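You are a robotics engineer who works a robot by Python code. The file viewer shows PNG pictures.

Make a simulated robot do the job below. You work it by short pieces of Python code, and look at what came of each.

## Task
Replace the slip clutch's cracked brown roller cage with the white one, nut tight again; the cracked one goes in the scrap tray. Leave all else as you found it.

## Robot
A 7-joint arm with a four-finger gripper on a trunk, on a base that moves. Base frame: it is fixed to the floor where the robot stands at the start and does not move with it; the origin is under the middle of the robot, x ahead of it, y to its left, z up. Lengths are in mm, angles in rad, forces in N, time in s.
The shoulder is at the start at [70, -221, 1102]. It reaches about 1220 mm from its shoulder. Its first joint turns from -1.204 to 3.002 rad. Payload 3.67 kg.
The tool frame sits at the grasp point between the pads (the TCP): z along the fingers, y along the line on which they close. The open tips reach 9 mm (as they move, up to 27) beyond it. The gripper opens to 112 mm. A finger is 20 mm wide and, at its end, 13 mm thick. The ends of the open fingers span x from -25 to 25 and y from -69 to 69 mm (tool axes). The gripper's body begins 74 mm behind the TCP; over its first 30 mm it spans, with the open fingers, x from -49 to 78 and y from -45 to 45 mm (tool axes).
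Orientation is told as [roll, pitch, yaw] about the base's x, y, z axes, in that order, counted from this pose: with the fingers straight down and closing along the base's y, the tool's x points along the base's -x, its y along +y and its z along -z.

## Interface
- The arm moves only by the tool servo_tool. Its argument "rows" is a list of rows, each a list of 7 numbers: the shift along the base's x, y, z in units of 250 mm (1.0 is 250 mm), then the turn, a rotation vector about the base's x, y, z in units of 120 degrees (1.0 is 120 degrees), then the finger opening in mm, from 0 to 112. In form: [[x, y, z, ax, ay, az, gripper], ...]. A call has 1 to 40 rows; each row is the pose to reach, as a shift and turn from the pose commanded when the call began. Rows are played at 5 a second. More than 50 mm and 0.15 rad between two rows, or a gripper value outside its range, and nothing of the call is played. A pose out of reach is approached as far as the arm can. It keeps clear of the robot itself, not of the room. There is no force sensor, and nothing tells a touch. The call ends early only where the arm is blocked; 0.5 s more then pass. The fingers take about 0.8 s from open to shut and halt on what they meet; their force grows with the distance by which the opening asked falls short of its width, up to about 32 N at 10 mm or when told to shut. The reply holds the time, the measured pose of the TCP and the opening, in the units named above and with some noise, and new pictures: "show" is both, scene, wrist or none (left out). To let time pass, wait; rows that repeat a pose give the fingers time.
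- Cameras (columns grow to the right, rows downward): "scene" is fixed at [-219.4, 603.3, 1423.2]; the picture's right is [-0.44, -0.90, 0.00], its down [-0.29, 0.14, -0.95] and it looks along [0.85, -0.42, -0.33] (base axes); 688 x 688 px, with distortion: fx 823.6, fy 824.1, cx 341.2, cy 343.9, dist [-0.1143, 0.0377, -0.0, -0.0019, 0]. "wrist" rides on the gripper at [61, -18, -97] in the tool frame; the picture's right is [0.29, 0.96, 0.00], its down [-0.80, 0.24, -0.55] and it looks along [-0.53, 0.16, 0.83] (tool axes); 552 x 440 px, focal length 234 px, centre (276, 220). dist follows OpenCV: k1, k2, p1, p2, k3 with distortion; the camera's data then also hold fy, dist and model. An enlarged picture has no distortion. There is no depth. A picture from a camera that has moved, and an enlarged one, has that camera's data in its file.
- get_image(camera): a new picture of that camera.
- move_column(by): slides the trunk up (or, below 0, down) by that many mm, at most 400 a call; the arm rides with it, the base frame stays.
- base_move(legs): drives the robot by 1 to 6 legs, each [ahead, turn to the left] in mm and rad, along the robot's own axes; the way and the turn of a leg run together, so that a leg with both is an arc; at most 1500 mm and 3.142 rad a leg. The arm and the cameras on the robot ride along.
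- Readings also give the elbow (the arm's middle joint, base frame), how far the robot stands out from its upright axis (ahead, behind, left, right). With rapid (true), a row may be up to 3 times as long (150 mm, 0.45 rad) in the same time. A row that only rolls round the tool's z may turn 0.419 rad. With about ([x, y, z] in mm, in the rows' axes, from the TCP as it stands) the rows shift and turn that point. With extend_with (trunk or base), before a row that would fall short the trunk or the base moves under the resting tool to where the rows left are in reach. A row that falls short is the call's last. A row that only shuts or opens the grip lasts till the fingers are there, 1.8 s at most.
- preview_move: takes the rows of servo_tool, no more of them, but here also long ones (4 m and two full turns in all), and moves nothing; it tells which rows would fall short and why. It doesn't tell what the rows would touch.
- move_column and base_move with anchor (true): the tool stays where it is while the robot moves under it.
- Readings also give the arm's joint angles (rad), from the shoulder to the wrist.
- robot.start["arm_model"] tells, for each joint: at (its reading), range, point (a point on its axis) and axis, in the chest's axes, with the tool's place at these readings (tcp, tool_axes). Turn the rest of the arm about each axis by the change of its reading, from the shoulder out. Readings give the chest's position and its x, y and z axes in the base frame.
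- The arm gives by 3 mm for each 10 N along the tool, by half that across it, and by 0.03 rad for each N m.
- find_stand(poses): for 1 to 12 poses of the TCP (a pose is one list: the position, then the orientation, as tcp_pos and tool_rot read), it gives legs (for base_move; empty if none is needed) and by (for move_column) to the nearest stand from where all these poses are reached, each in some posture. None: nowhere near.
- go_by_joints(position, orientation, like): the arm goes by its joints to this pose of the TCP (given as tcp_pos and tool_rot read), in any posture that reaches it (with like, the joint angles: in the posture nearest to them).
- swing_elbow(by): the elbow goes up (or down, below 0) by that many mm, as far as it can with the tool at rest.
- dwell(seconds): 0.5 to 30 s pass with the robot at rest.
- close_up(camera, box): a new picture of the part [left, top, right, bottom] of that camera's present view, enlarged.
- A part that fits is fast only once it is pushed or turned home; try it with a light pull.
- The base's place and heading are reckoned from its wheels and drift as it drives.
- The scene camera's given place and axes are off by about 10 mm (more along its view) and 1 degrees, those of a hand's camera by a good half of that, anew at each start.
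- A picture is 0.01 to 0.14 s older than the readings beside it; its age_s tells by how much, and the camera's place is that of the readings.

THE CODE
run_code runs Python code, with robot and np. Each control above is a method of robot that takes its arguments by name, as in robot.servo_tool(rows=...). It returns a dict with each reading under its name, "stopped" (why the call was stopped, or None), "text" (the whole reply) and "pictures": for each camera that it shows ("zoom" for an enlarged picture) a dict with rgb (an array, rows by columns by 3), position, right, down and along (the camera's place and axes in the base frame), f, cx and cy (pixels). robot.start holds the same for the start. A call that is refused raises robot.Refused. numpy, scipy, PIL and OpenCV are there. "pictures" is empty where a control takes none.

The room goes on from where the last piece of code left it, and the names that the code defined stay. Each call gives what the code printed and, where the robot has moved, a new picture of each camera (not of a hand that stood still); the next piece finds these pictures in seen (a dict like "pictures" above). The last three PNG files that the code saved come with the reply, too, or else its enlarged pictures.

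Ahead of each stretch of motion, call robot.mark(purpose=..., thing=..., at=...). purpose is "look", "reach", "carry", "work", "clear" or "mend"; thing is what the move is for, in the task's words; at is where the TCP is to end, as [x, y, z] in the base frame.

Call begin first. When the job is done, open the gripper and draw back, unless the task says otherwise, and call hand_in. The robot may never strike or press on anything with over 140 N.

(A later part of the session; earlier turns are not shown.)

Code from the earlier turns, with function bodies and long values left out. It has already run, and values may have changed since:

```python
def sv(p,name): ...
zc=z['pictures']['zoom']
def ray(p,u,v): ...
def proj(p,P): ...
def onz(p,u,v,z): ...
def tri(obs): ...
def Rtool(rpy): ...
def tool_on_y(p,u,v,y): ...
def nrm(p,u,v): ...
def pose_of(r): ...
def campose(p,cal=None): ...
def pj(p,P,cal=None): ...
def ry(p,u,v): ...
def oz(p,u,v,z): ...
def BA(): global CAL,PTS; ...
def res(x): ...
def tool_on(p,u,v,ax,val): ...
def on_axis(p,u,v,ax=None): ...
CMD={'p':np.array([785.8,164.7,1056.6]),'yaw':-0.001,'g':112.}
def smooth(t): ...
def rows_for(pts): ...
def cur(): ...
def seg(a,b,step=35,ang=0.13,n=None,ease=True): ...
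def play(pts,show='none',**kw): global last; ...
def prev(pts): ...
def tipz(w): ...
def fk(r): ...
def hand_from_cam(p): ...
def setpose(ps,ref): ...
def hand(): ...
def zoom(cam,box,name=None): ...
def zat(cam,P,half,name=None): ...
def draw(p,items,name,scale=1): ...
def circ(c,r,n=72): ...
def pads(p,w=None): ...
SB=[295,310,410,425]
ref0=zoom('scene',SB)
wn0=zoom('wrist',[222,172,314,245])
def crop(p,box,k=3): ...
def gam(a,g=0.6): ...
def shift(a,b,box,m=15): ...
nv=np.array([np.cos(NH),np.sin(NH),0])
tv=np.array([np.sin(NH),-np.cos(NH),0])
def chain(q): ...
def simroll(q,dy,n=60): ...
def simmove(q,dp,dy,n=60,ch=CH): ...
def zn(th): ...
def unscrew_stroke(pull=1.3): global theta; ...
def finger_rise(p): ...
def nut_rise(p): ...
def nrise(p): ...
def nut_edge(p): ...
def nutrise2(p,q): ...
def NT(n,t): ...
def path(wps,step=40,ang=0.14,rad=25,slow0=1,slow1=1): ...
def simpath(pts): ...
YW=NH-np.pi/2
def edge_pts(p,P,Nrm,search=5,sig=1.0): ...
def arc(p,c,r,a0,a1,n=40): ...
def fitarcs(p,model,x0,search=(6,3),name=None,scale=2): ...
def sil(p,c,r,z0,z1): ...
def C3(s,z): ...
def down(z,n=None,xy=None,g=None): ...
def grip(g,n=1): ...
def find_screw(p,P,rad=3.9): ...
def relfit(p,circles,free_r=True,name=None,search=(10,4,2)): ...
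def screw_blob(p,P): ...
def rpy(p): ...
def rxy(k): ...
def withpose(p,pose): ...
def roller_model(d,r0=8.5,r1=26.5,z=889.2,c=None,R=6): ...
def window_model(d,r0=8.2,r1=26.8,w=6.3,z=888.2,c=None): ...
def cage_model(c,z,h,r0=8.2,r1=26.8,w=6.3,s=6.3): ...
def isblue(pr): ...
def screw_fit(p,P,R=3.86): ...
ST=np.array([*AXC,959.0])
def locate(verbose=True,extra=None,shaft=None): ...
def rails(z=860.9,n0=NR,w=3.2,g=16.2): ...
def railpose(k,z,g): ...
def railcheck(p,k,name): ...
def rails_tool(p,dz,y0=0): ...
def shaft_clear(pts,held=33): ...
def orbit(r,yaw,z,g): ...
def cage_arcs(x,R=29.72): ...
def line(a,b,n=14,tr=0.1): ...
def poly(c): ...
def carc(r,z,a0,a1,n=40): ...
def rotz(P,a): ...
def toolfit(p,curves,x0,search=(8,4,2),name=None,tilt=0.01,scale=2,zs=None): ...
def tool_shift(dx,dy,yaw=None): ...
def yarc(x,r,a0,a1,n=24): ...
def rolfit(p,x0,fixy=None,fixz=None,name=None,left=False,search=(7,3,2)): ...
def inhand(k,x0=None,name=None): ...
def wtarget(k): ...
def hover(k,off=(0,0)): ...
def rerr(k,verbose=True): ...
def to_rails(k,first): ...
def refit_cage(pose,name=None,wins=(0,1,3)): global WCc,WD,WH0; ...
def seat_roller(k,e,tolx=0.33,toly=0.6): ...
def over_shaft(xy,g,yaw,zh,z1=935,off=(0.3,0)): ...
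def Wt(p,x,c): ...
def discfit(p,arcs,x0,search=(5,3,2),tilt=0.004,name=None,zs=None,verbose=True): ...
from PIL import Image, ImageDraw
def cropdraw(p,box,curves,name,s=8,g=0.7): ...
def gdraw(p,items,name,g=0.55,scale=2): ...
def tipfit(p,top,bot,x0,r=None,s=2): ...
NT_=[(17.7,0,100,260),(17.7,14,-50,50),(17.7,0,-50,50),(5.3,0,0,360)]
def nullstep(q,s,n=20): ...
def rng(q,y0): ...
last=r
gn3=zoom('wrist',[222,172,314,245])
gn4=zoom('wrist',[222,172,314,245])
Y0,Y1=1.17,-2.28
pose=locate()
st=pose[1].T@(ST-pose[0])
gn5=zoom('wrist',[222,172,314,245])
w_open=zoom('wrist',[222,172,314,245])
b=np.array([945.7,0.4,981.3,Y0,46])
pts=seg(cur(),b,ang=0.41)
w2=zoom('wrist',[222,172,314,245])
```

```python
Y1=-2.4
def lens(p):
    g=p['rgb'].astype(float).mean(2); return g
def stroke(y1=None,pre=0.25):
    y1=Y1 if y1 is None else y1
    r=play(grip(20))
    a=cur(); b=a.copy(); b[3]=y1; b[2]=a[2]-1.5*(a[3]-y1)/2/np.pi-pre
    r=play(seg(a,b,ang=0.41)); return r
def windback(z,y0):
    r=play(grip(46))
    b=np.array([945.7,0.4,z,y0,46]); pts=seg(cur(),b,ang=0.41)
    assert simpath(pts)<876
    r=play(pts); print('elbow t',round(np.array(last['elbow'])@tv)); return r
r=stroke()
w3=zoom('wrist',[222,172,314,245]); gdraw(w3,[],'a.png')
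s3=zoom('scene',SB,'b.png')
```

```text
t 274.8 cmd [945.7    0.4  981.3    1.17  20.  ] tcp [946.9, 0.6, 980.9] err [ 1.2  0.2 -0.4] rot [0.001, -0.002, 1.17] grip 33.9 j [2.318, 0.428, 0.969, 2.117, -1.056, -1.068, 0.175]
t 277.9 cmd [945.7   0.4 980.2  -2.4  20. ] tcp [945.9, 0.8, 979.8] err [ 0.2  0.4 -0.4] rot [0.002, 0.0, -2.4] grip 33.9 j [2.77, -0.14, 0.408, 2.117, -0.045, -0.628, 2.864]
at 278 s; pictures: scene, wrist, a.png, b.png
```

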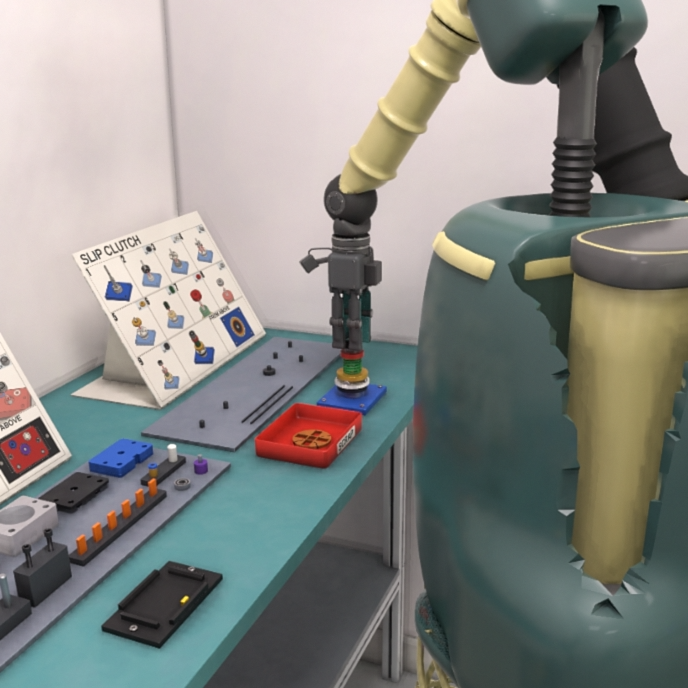

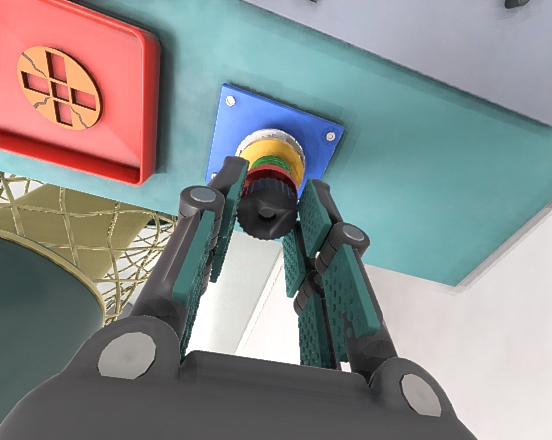

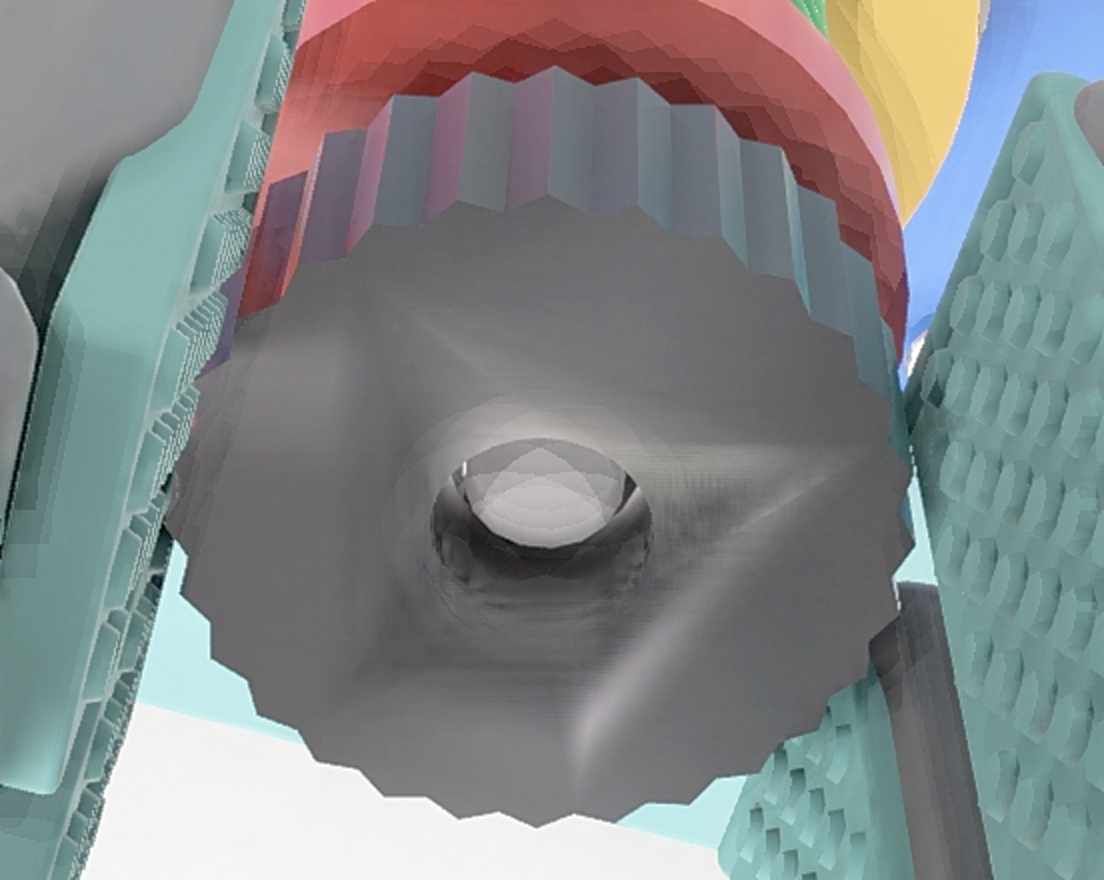

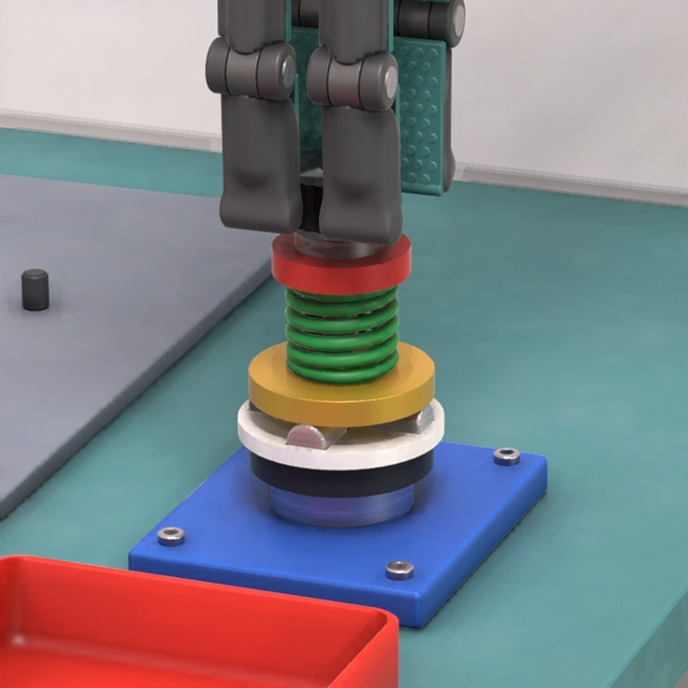

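```python
Y0=1.42
for k,nm in enumerate(('a.png','c.png')):
    windback(CMD['p'][2]+0.2,Y0)
    r=stroke(pre=0.2)
    w=zoom('wrist',[222,172,314,245]); gdraw(w,[],nm)
s4=zoom('scene',SB,'b.png')
```

```text
t 278.4 cmd [945.7   0.4 980.2  -2.4  46. ] tcp [946.0, 0.7, 979.7] err [ 0.3  0.3 -0.5] rot [0.002, 0.0, -2.402] grip 46.3 j [2.77, -0.14, 0.407, 2.117, -0.045, -0.628, 2.864]
sim rows 14 max elbow t 874 q end [ 2.27  0.46  1.02  2.1  -1.08 -1.12 -0.06] j7 -0.06 2.83
t 281.6 cmd [945.7    0.4  980.4    1.42  46.  ] tcp [945.4, 1.2, 979.6] err [-0.3  0.8 -0.8] rot [-0.002, 0.0, 1.423] grip 46.3 j [2.279, 0.445, 1.007, 2.117, -1.091, -1.103, -0.051]
elbow t 868
t 282.2 cmd [945.7    0.4  980.4    1.42  20.  ] tcp [945.9, 0.9, 979.5] err [ 0.2  0.5 -0.9] rot [-0.002, 0.0, 1.423] grip 33.5 j [2.279, 0.447, 1.005, 2.117, -1.091, -1.103, -0.052]
t 285.3 cmd [945.7    0.4  979.29  -2.4   20.  ] tcp [946.5, 0.1, 978.8] err [ 0.8  -0.3  -0.49] rot [0.001, 0.003, -2.405] grip 33.5 j [2.775, -0.155, 0.396, 2.117, -0.007, -0.627, 2.834]
t 285.9 cmd [945.7    0.4  979.29  -2.4   46.  ] tcp [945.2, 1.0, 978.8] err [-0.5   0.6  -0.49] rot [-0.001, 0.003, -2.407] grip 45.4 j [2.775, -0.157, 0.398, 2.119, -0.005, -0.625, 2.834]
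sim rows 14 max elbow t 869 q end [ 2.28  0.45  1.    2.11 -1.07 -1.1  -0.06] j7 -0.06 2.8
t 289.2 cmd [945.7    0.4  979.49   1.42  46.  ] tcp [945.5, 0.9, 979.3] err [-0.2   0.5  -0.19] rot [-0.002, -0.002, 1.421] grip 45.4 j [2.29, 0.44, 0.995, 2.119, -1.082, -1.091, -0.056]
elbow t 866
t 289.8 cmd [945.7    0.4  979.49   1.42  20.  ] tcp [946.0, 0.8, 979.8] err [0.3  0.4  0.31] rot [-0.001, -0.002, 1.419] grip 33.5 j [2.29, 0.44, 0.993, 2.117, -1.082, -1.091, -0.054]
t 293.1 cmd [945.7    0.4  978.37  -2.4   20.  ] tcp [946.7, 1.3, 978.0] err [ 1.    0.9  -0.37] rot [0.004, 0.002, -2.401] grip 33.2 j [2.772, -0.148, 0.403, 2.119, -0.031, -0.621, 2.855]
at 293 s; pictures: scene, wrist, a.png, c.png, b.png
```

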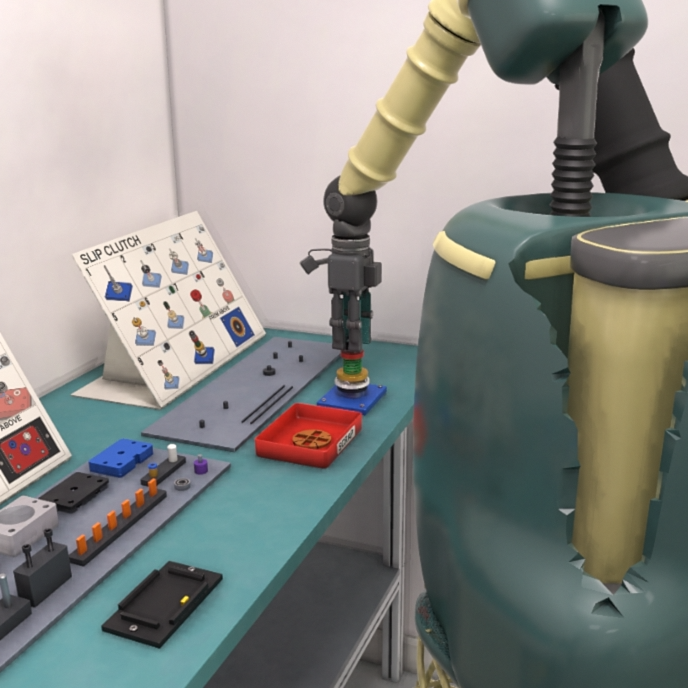

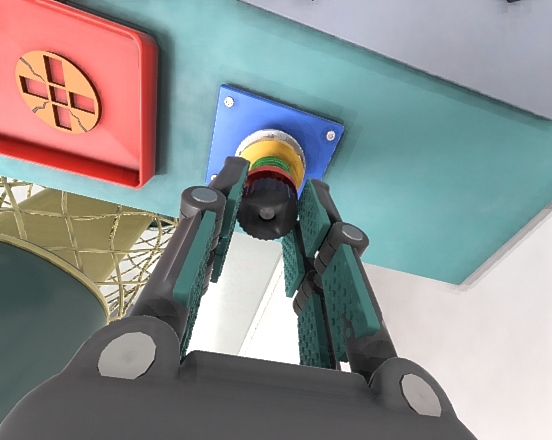

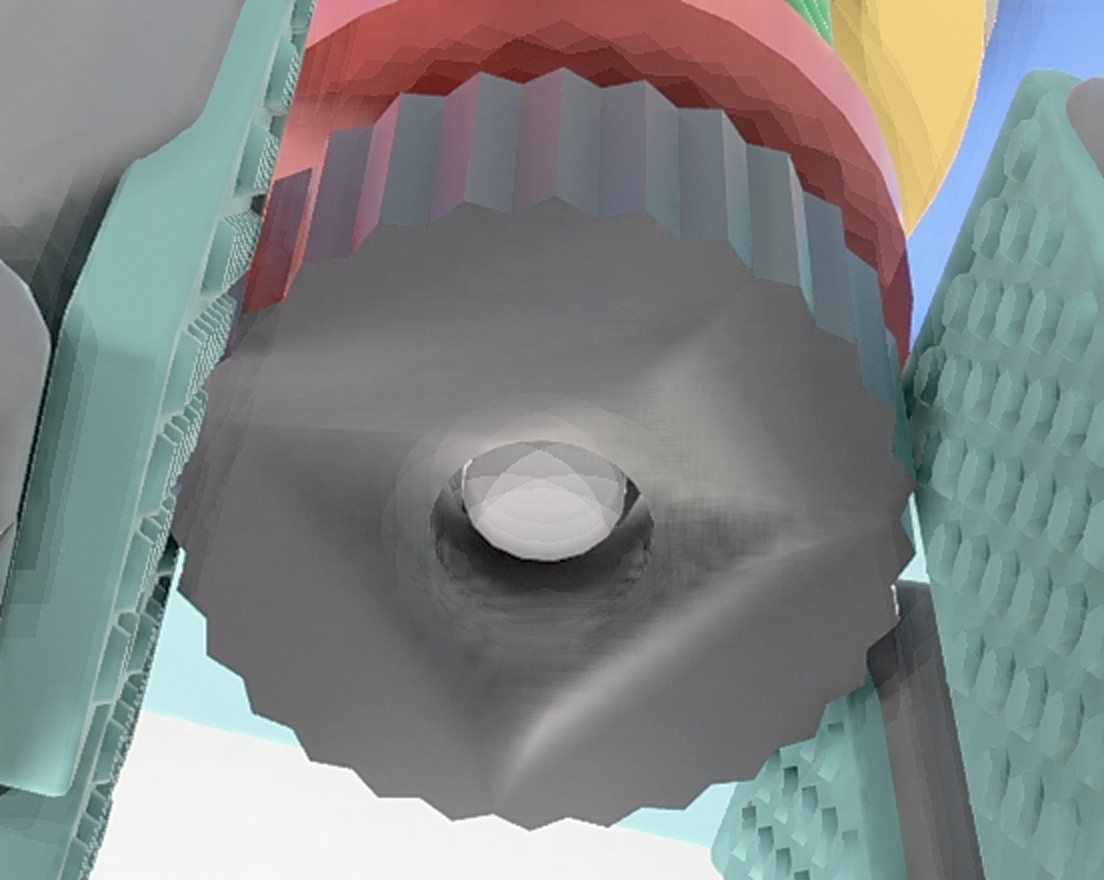

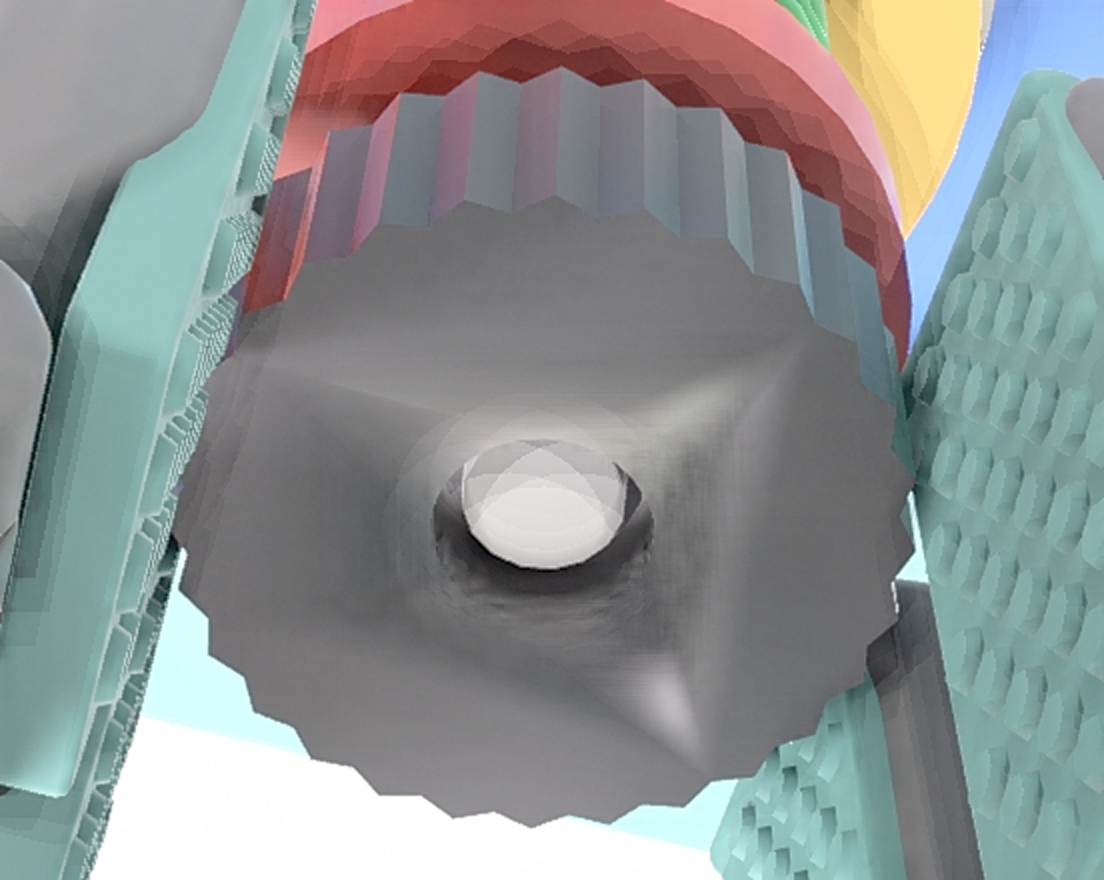

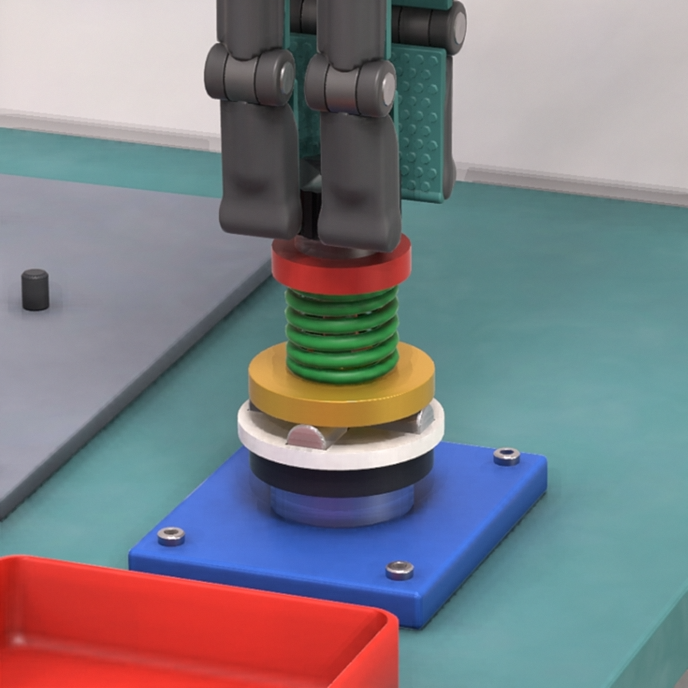

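```python
windback(CMD['p'][2]+0.1,Y0)
r=play(grip(20)); wa=zoom('wrist',[222,172,314,245]); gdraw(wa,[],'a.png')
a=cur(); b=a.copy(); b[3]=Y1; b[2]=a[2]-1.5*(a[3]-Y1)/2/np.pi-0.2
r=play(seg(a,b,ang=0.41))
wb=zoom('wrist',[222,172,314,245]); gdraw(wb,[],'c.png')
s5=zoom('scene',SB,'b.png')
```

```text
t 293.6 cmd [945.7    0.4  978.37  -2.4   46.  ] tcp [945.1, 0.7, 977.4] err [-0.6   0.3  -0.97] rot [0.003, 0.004, -2.409] grip 46.6 j [2.772, -0.15, 0.403, 2.121, -0.03, -0.62, 2.857]
sim rows 14 max elbow t 872 q end [ 2.27  0.46  1.01  2.1  -1.07 -1.11 -0.06] j7 -0.06 2.82
t 296.9 cmd [945.7    0.4  978.47   1.42  46.  ] tcp [946.7, -0.2, 977.4] err [ 1.   -0.6  -1.07] rot [0.001, -0.006, 1.421] grip 46.6 j [2.285, 0.443, 0.995, 2.119, -1.086, -1.089, -0.056]
elbow t 868
t 297.4 cmd [945.7    0.4  978.47   1.42  20.  ] tcp [947.2, -0.4, 977.4] err [ 1.5  -0.8  -1.07] rot [-0.001, -0.006, 1.42] grip 34.3 j [2.285, 0.443, 0.995, 2.119, -1.086, -1.089, -0.058]
t 300.5 cmd [945.7    0.4  977.36  -2.4   20.  ] tcp [945.5, 1.0, 977.3] err [-0.2   0.6  -0.06] rot [0.001, 0.005, -2.4] grip 34.3 j [2.766, -0.145, 0.403, 2.117, -0.033, -0.621, 2.854]
at 300 s; pictures: scene, wrist, a.png, c.png, b.png
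```

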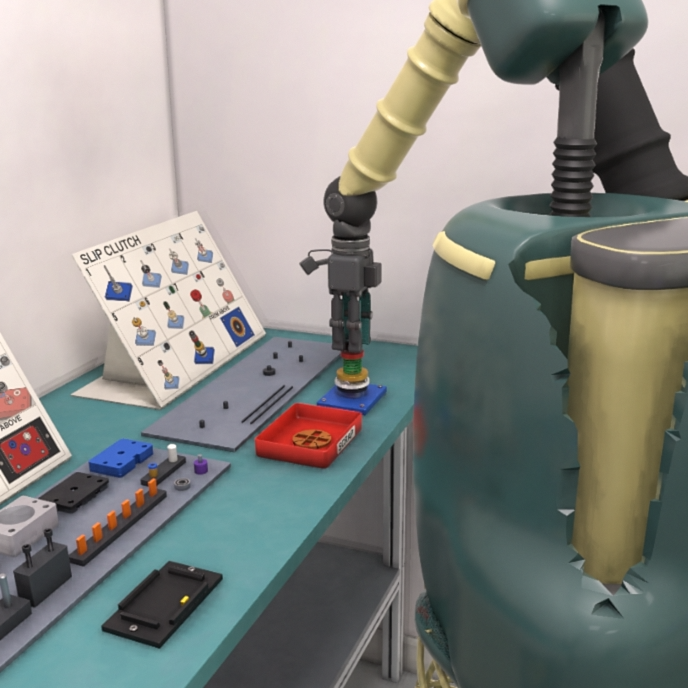

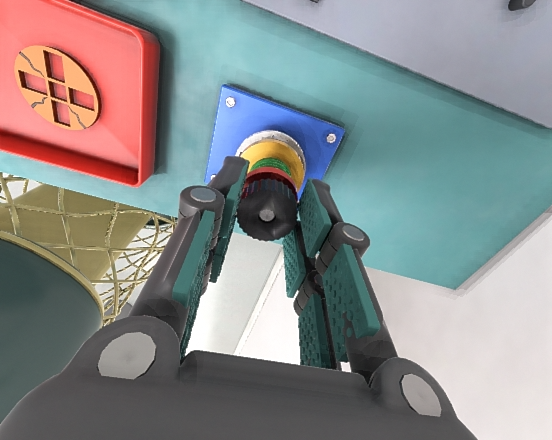

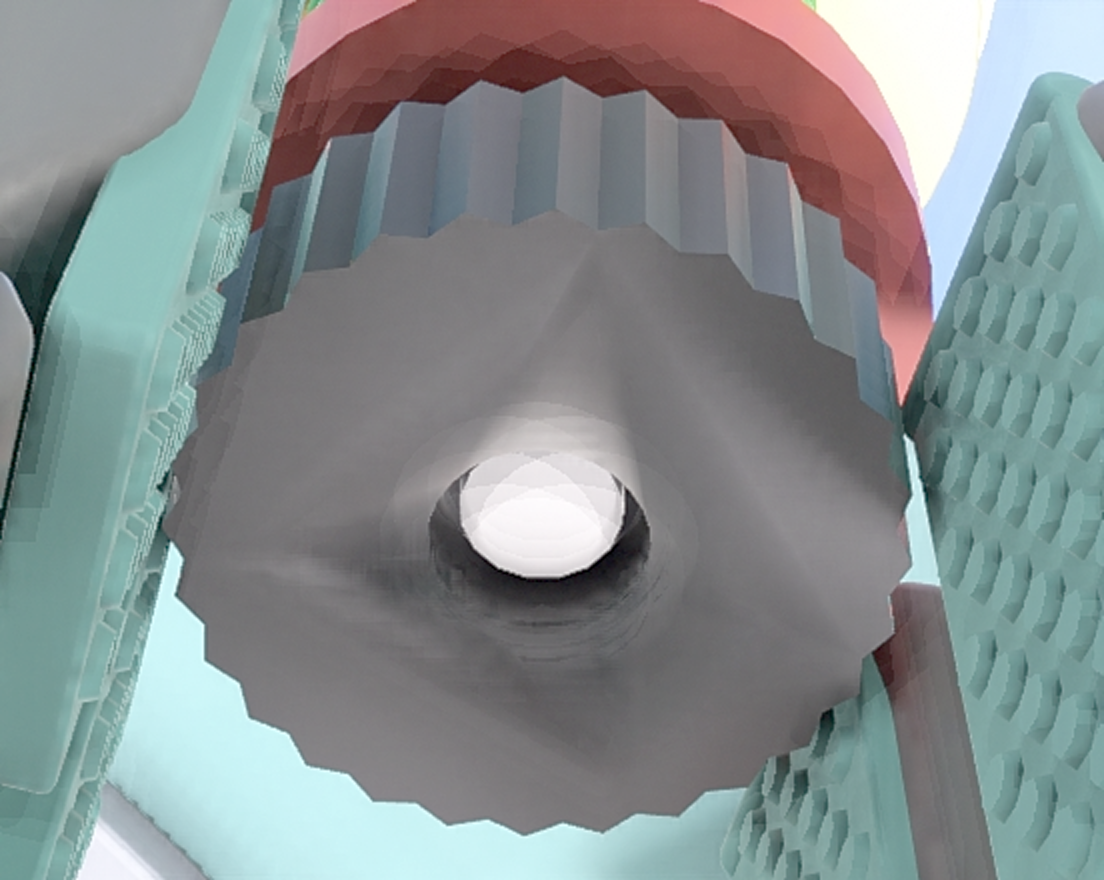

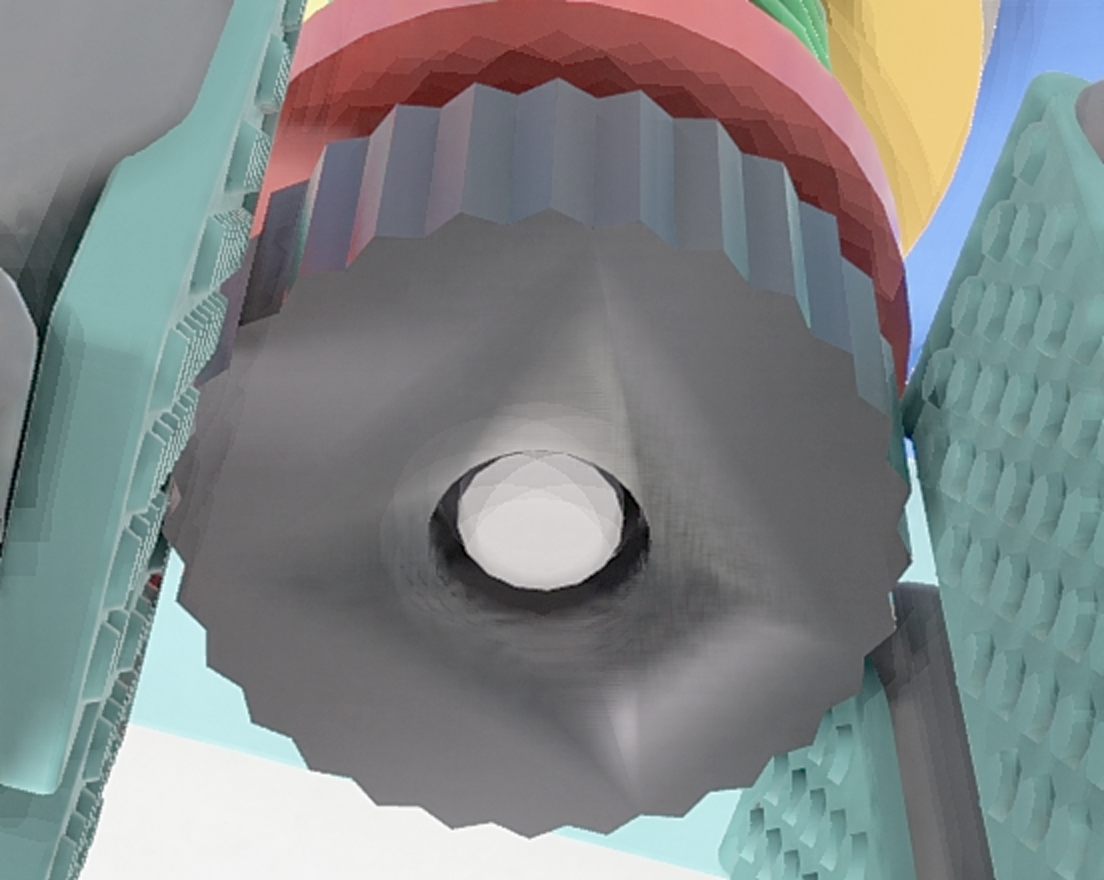

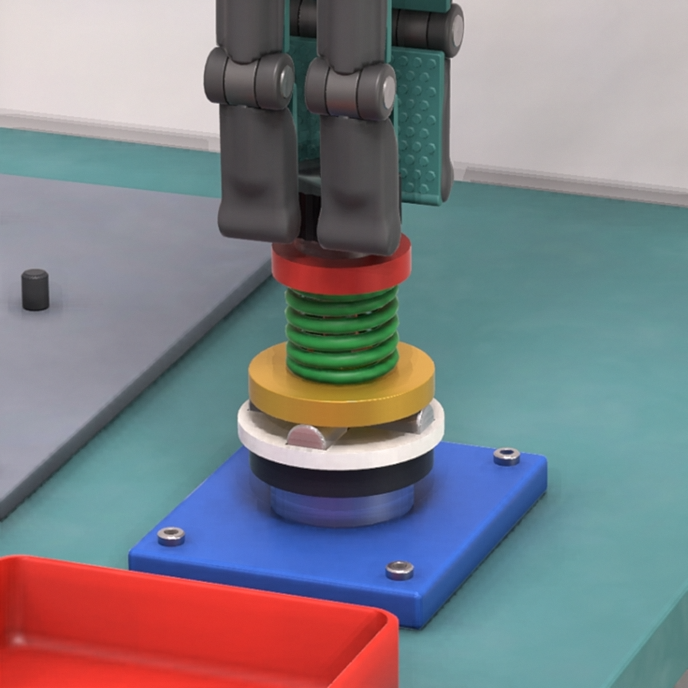

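```python
windback(977.3,Y0)
r=play(grip(20)); wa=zoom('wrist',[222,172,314,245]); gdraw(wa,[],'a.png')
a=cur(); b=a.copy(); b[3]=-0.9; b[2]=976.7
r=play(seg(a,b,ang=0.38))
wb=zoom('wrist',[222,172,314,245]); gdraw(wb,[],'c.png')
s6=zoom('scene',SB,'b.png')
```

```text
t 301.0 cmd [945.7    0.4  977.36  -2.4   46.  ] tcp [945.7, 0.8, 976.0] err [ 0.    0.4  -1.36] rot [0.001, 0.005, -2.402] grip 45.7 j [2.766, -0.147, 0.403, 2.119, -0.031, -0.618, 2.854]
sim rows 14 max elbow t 872 q end [ 2.27  0.45  1.    2.1  -1.08 -1.11 -0.06] j7 -0.06 2.82
t 304.3 cmd [945.7    0.4  977.3    1.42  46.  ] tcp [946.3, -0.0, 976.2] err [ 0.6 -0.4 -1.1] rot [0.0, -0.003, 1.423] grip 45.7 j [2.279, 0.443, 0.998, 2.121, -1.093, -1.091, -0.051]
elbow t 867
t 304.8 cmd [945.7    0.4  977.3    1.42  20.  ] tcp [946.5, -0.2, 976.1] err [ 0.8 -0.6 -1.2] rot [-0.001, -0.003, 1.423] grip 33.9 j [2.279, 0.445, 0.998, 2.121, -1.094, -1.091, -0.052]
t 307.2 cmd [945.7   0.4 976.7  -0.9  20. ] tcp [945.5, 1.8, 974.6] err [-0.2  1.4 -2.1] rot [0.002, 0.005, -0.897] grip 33.9 j [2.599, 0.154, 0.627, 2.119, -0.637, -0.744, 1.895]
at 307 s; pictures: scene, wrist, a.png, c.png, b.png
```

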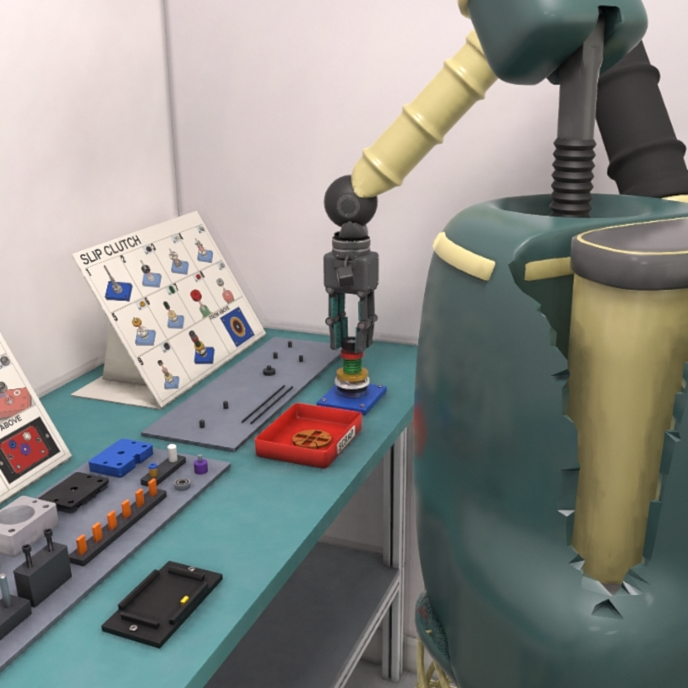

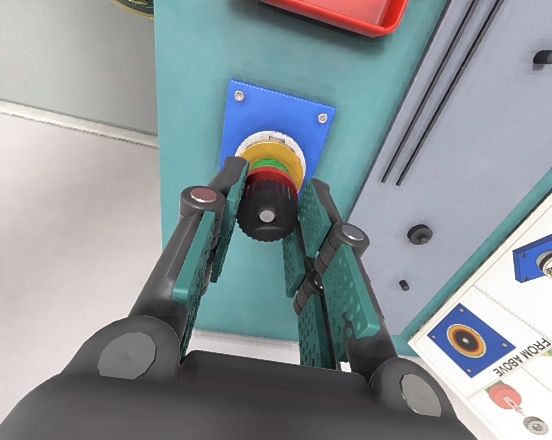

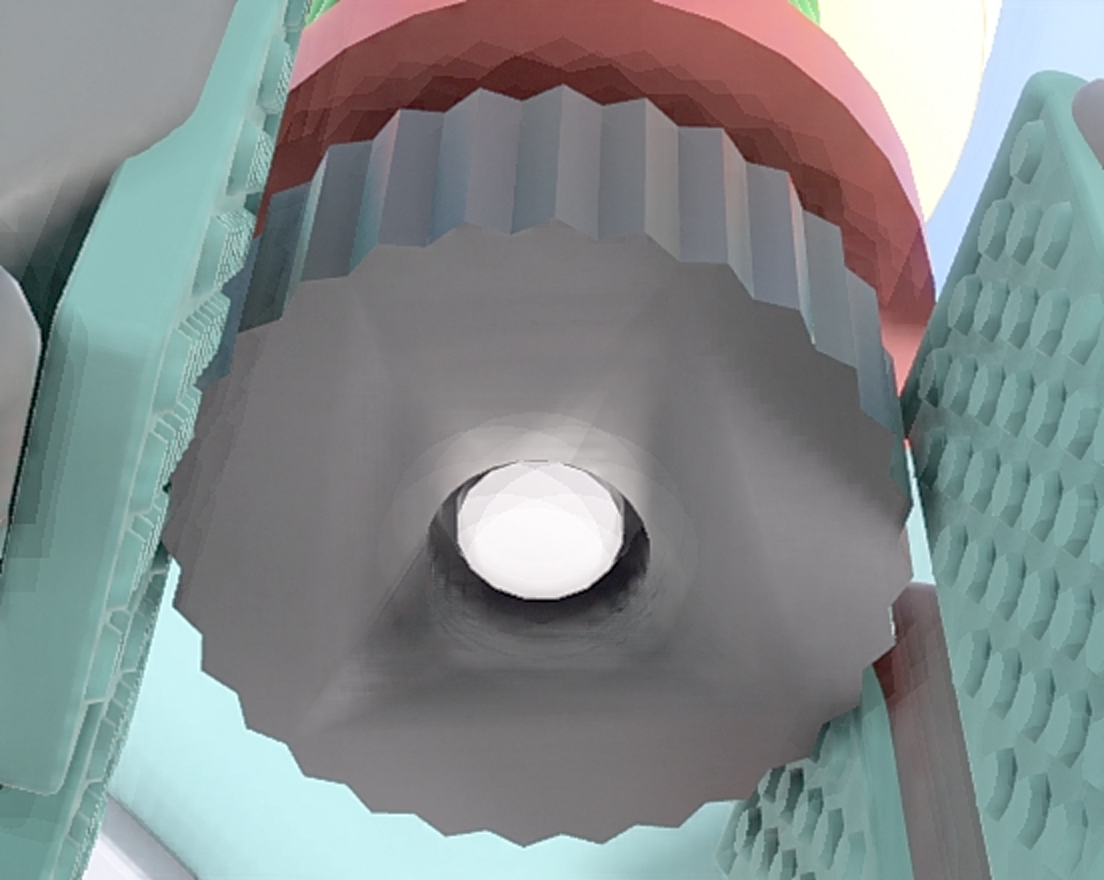

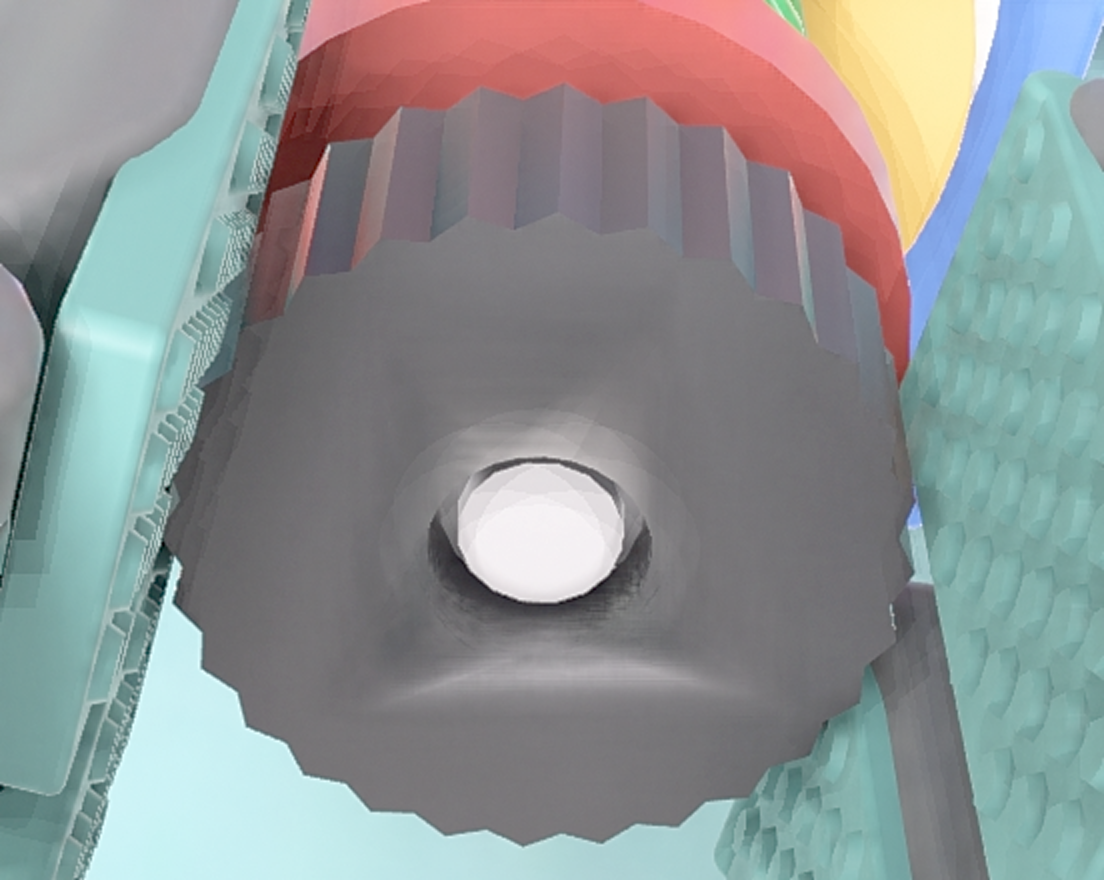

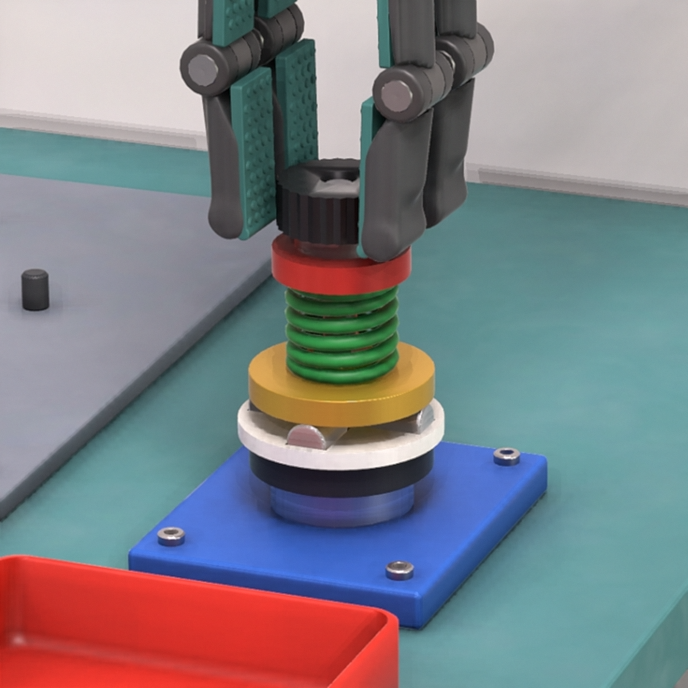

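```python
a=cur(); b=a.copy(); b[3]=-1.4; b[2]=976.65
r=play(seg(a,b,ang=0.15))
wc=zoom('wrist',[222,172,314,245]); gdraw(wc,[],'c.png')
print(shift(wb,wc,[150,380,400,435],20))
s7=zoom('scene',SB,'b.png')
```

```text
t 308.5 cmd [945.7    0.4  976.65  -1.4   20.  ] tcp [945.7, 1.6, 974.9] err [ 0.    1.2  -1.75] rot [0.0, -0.004, -1.386] grip 33.3 j [2.662, 0.054, 0.546, 2.117, -0.464, -0.684, 2.234]
(array([-3.02, -6.35]), np.float32(0.92014885))
at 308 s; pictures: scene, wrist, c.png, b.png
```

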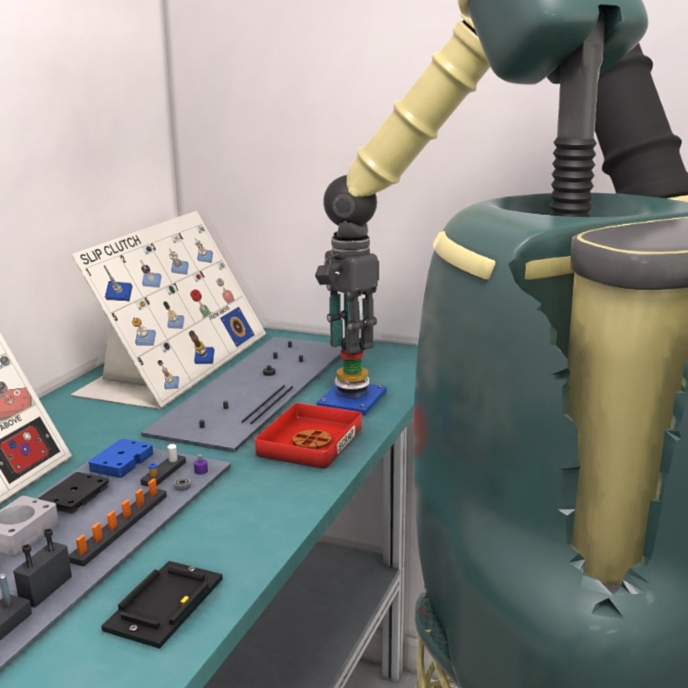

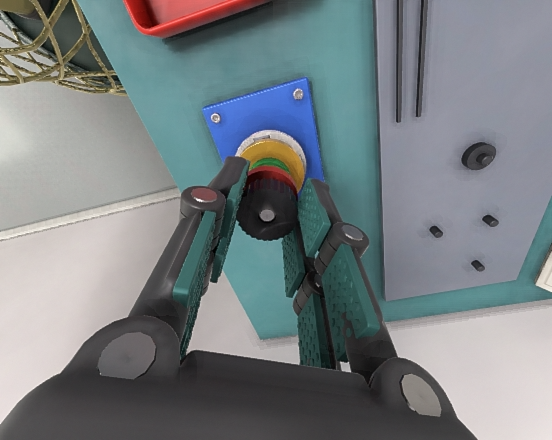

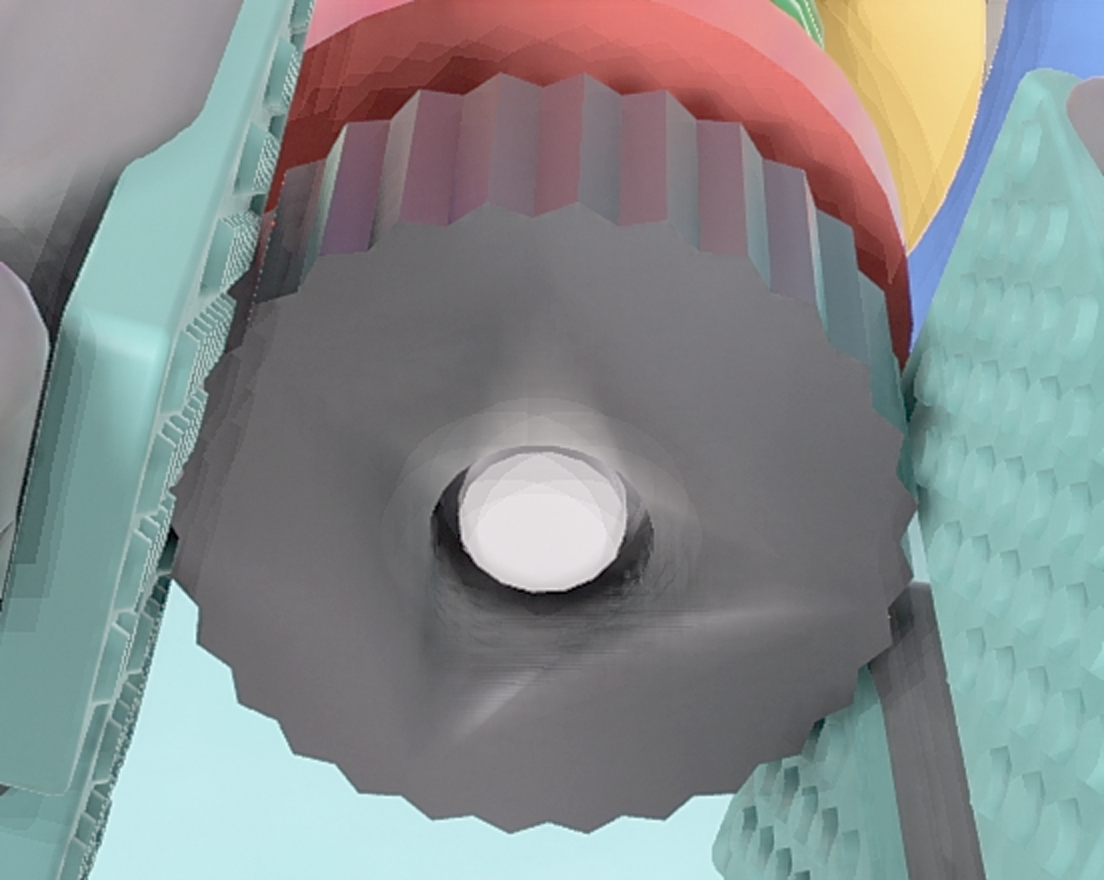

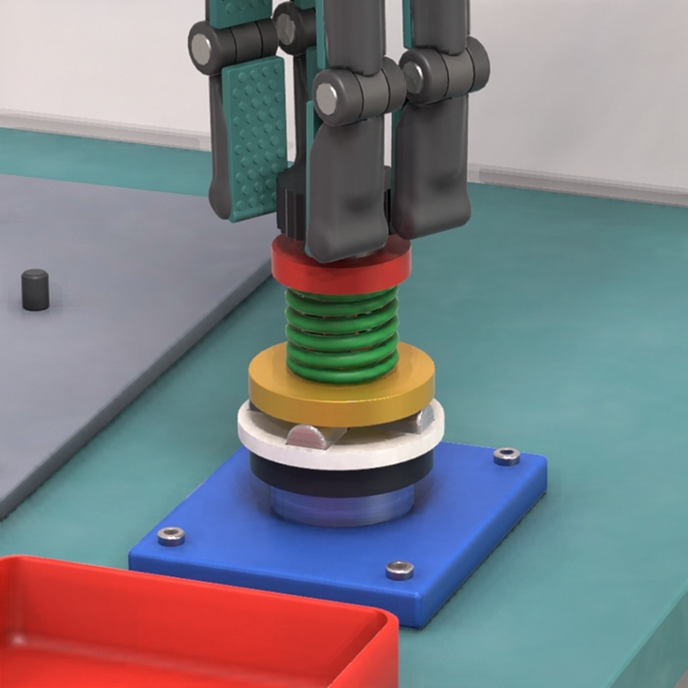

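```python
p0=cur()
end=np.array([*(p0[:2]-45*nv[:2]),1100.])
robot.mark(purpose='clear',thing='nut',at=[float(v) for v in end])
r=play(grip(52))
pts=path([[p0[0],p0[1],1040,p0[3],70],[*end,p0[3],80]],rad=25)
simpath(pts)
r=play(pts)
print(last['text'])
sf=zoom('scene',SB,'a.png')
st_=zoom('scene',[130,290,420,580],'b.png')
wf=zat('wrist',[945.6,0.3,930],60,'c.png')
```

```text
t 309.0 cmd [945.7    0.4  976.65  -1.4   52.  ] tcp [945.9, 1.5, 974.7] err [ 0.2   1.1  -1.95] rot [0.0, -0.003, -1.398] grip 51.7 j [2.662, 0.052, 0.545, 2.117, -0.461, -0.682, 2.239]
sim rows 9 max elbow t 653 q end [ 2.86  0.2   0.59  2.13 -0.41 -0.91  2.19] j7 2.19 2.24
t 311.5 cmd [ 912.47  -29.94 1100.     -1.4    80.  ] tcp [912.1, -30.2, 1100.3] err [-0.37 -0.26  0.3 ] rot [0.004, 0.0, -1.4] grip 82.7 j [2.857, 0.201, 0.592, 2.133, -0.41, -0.915, 2.197]
t: 311.5
tcp_pos: [912.1, -30.2, 1100.3]
tool_rot: [0.004, 0.0, -1.4]
grip_width: 82.7
joint angles: [2.857, 0.201, 0.592, 2.133, -0.41, -0.915, 2.197]
elbow: [618.3, -309.1, 1584.4]
joints allow a turn about the tool's z of: [1.047, -5.934]
trunk travel left (down, up): [-550.0, 290.0]
robot x, y, heading: [379.1, -1.4, -0.0]
stands out: [602.0, 280.0, 300.0, 391.0]
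chest position: [378.7, -3.2, 1102.1]
chest axes: [[1.0, -0.0011, -0.0001], [0.0011, 1.0, 0.0003], [0.0001, -0.0003, 1.0]]
at 312 s; pictures: scene, wrist, a.png, b.png, c.png
```

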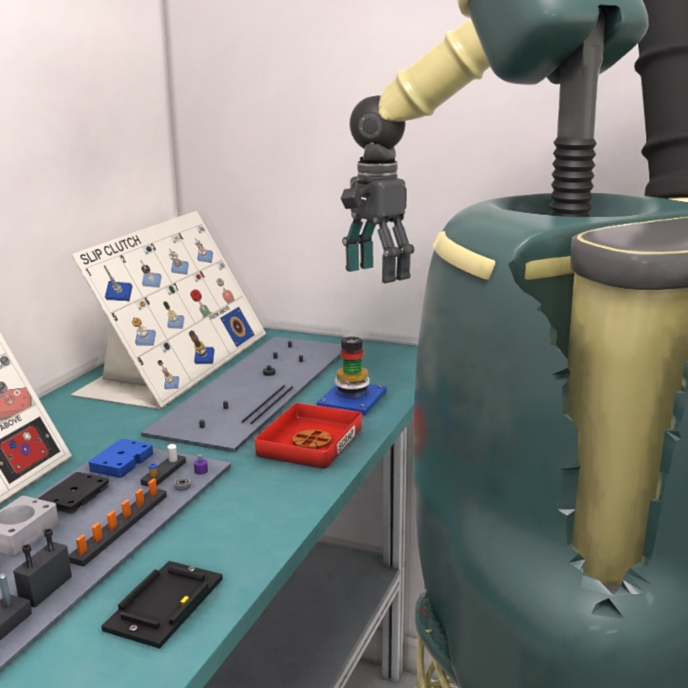

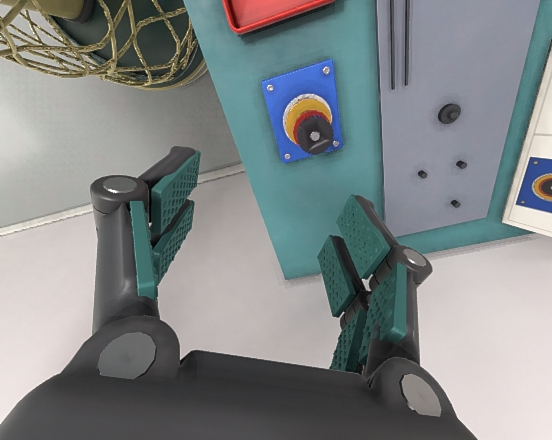

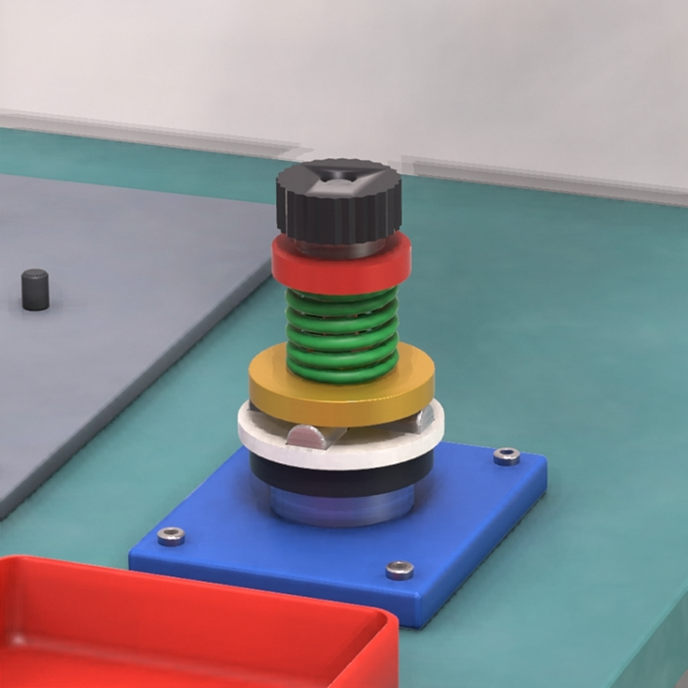

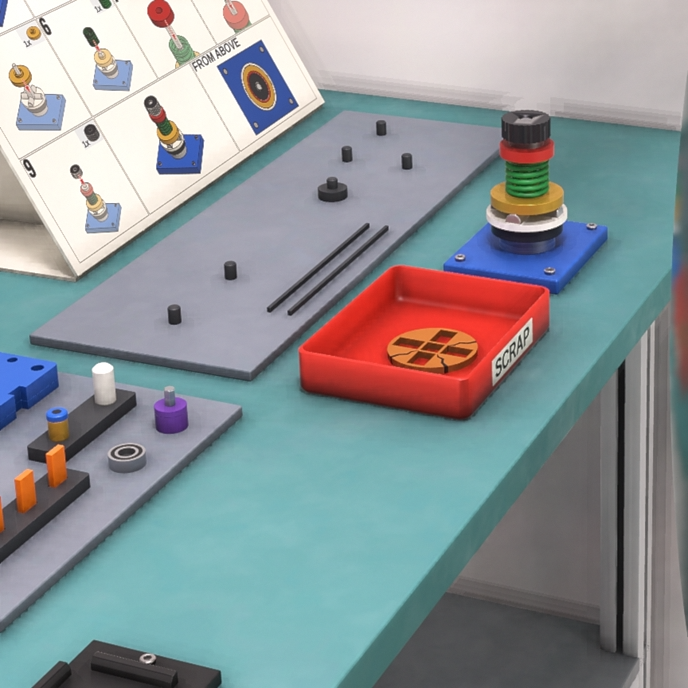

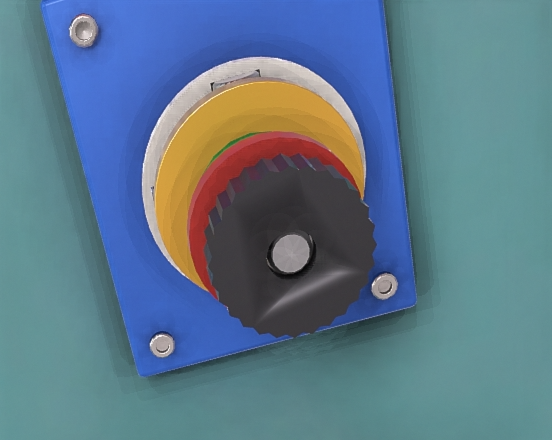

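```python
zc2=dict(zc); zc2['rgb']=np.roll(zc['rgb'],60,axis=0)
for nm,bx in (('screw L',[150,520,195,552]),('screw F',[380,555,420,585]),('nut',[268,152,410,250]),('nut top',[280,152,400,180]),('cap',[265,255,415,298]),('plate',[245,375,440,420])):
    print(nm,shift(zc2,sf,bx,8))
s_now=robot.get_image(camera='scene')['pictures']['scene']
s_0=robot.start['pictures']['scene']
Image.fromarray(np.hstack([s_0['rgb'],s_now['rgb']])).save('a.png')
Image.fromarray(np.hstack([crop(zc2,[220,140,470,540],2),crop(sf,[220,140,470,540],2)])).save('b.png')
```

```text
screw L (array([-0.02, -0.13]), np.float32(0.98702466))
screw F (array([-0.15, -0.14]), np.float32(0.9729929))
nut (array([ 0.15, -0.13]), np.float32(0.9596887))
nut top (array([-0.62, -0.29]), np.float32(0.969096))
cap (array([ 1.63, -0.18]), np.float32(0.9270306))
plate (array([ 1.27, -0.78]), np.float32(0.79140586))
at 312 s; pictures: a.png, b.png
```

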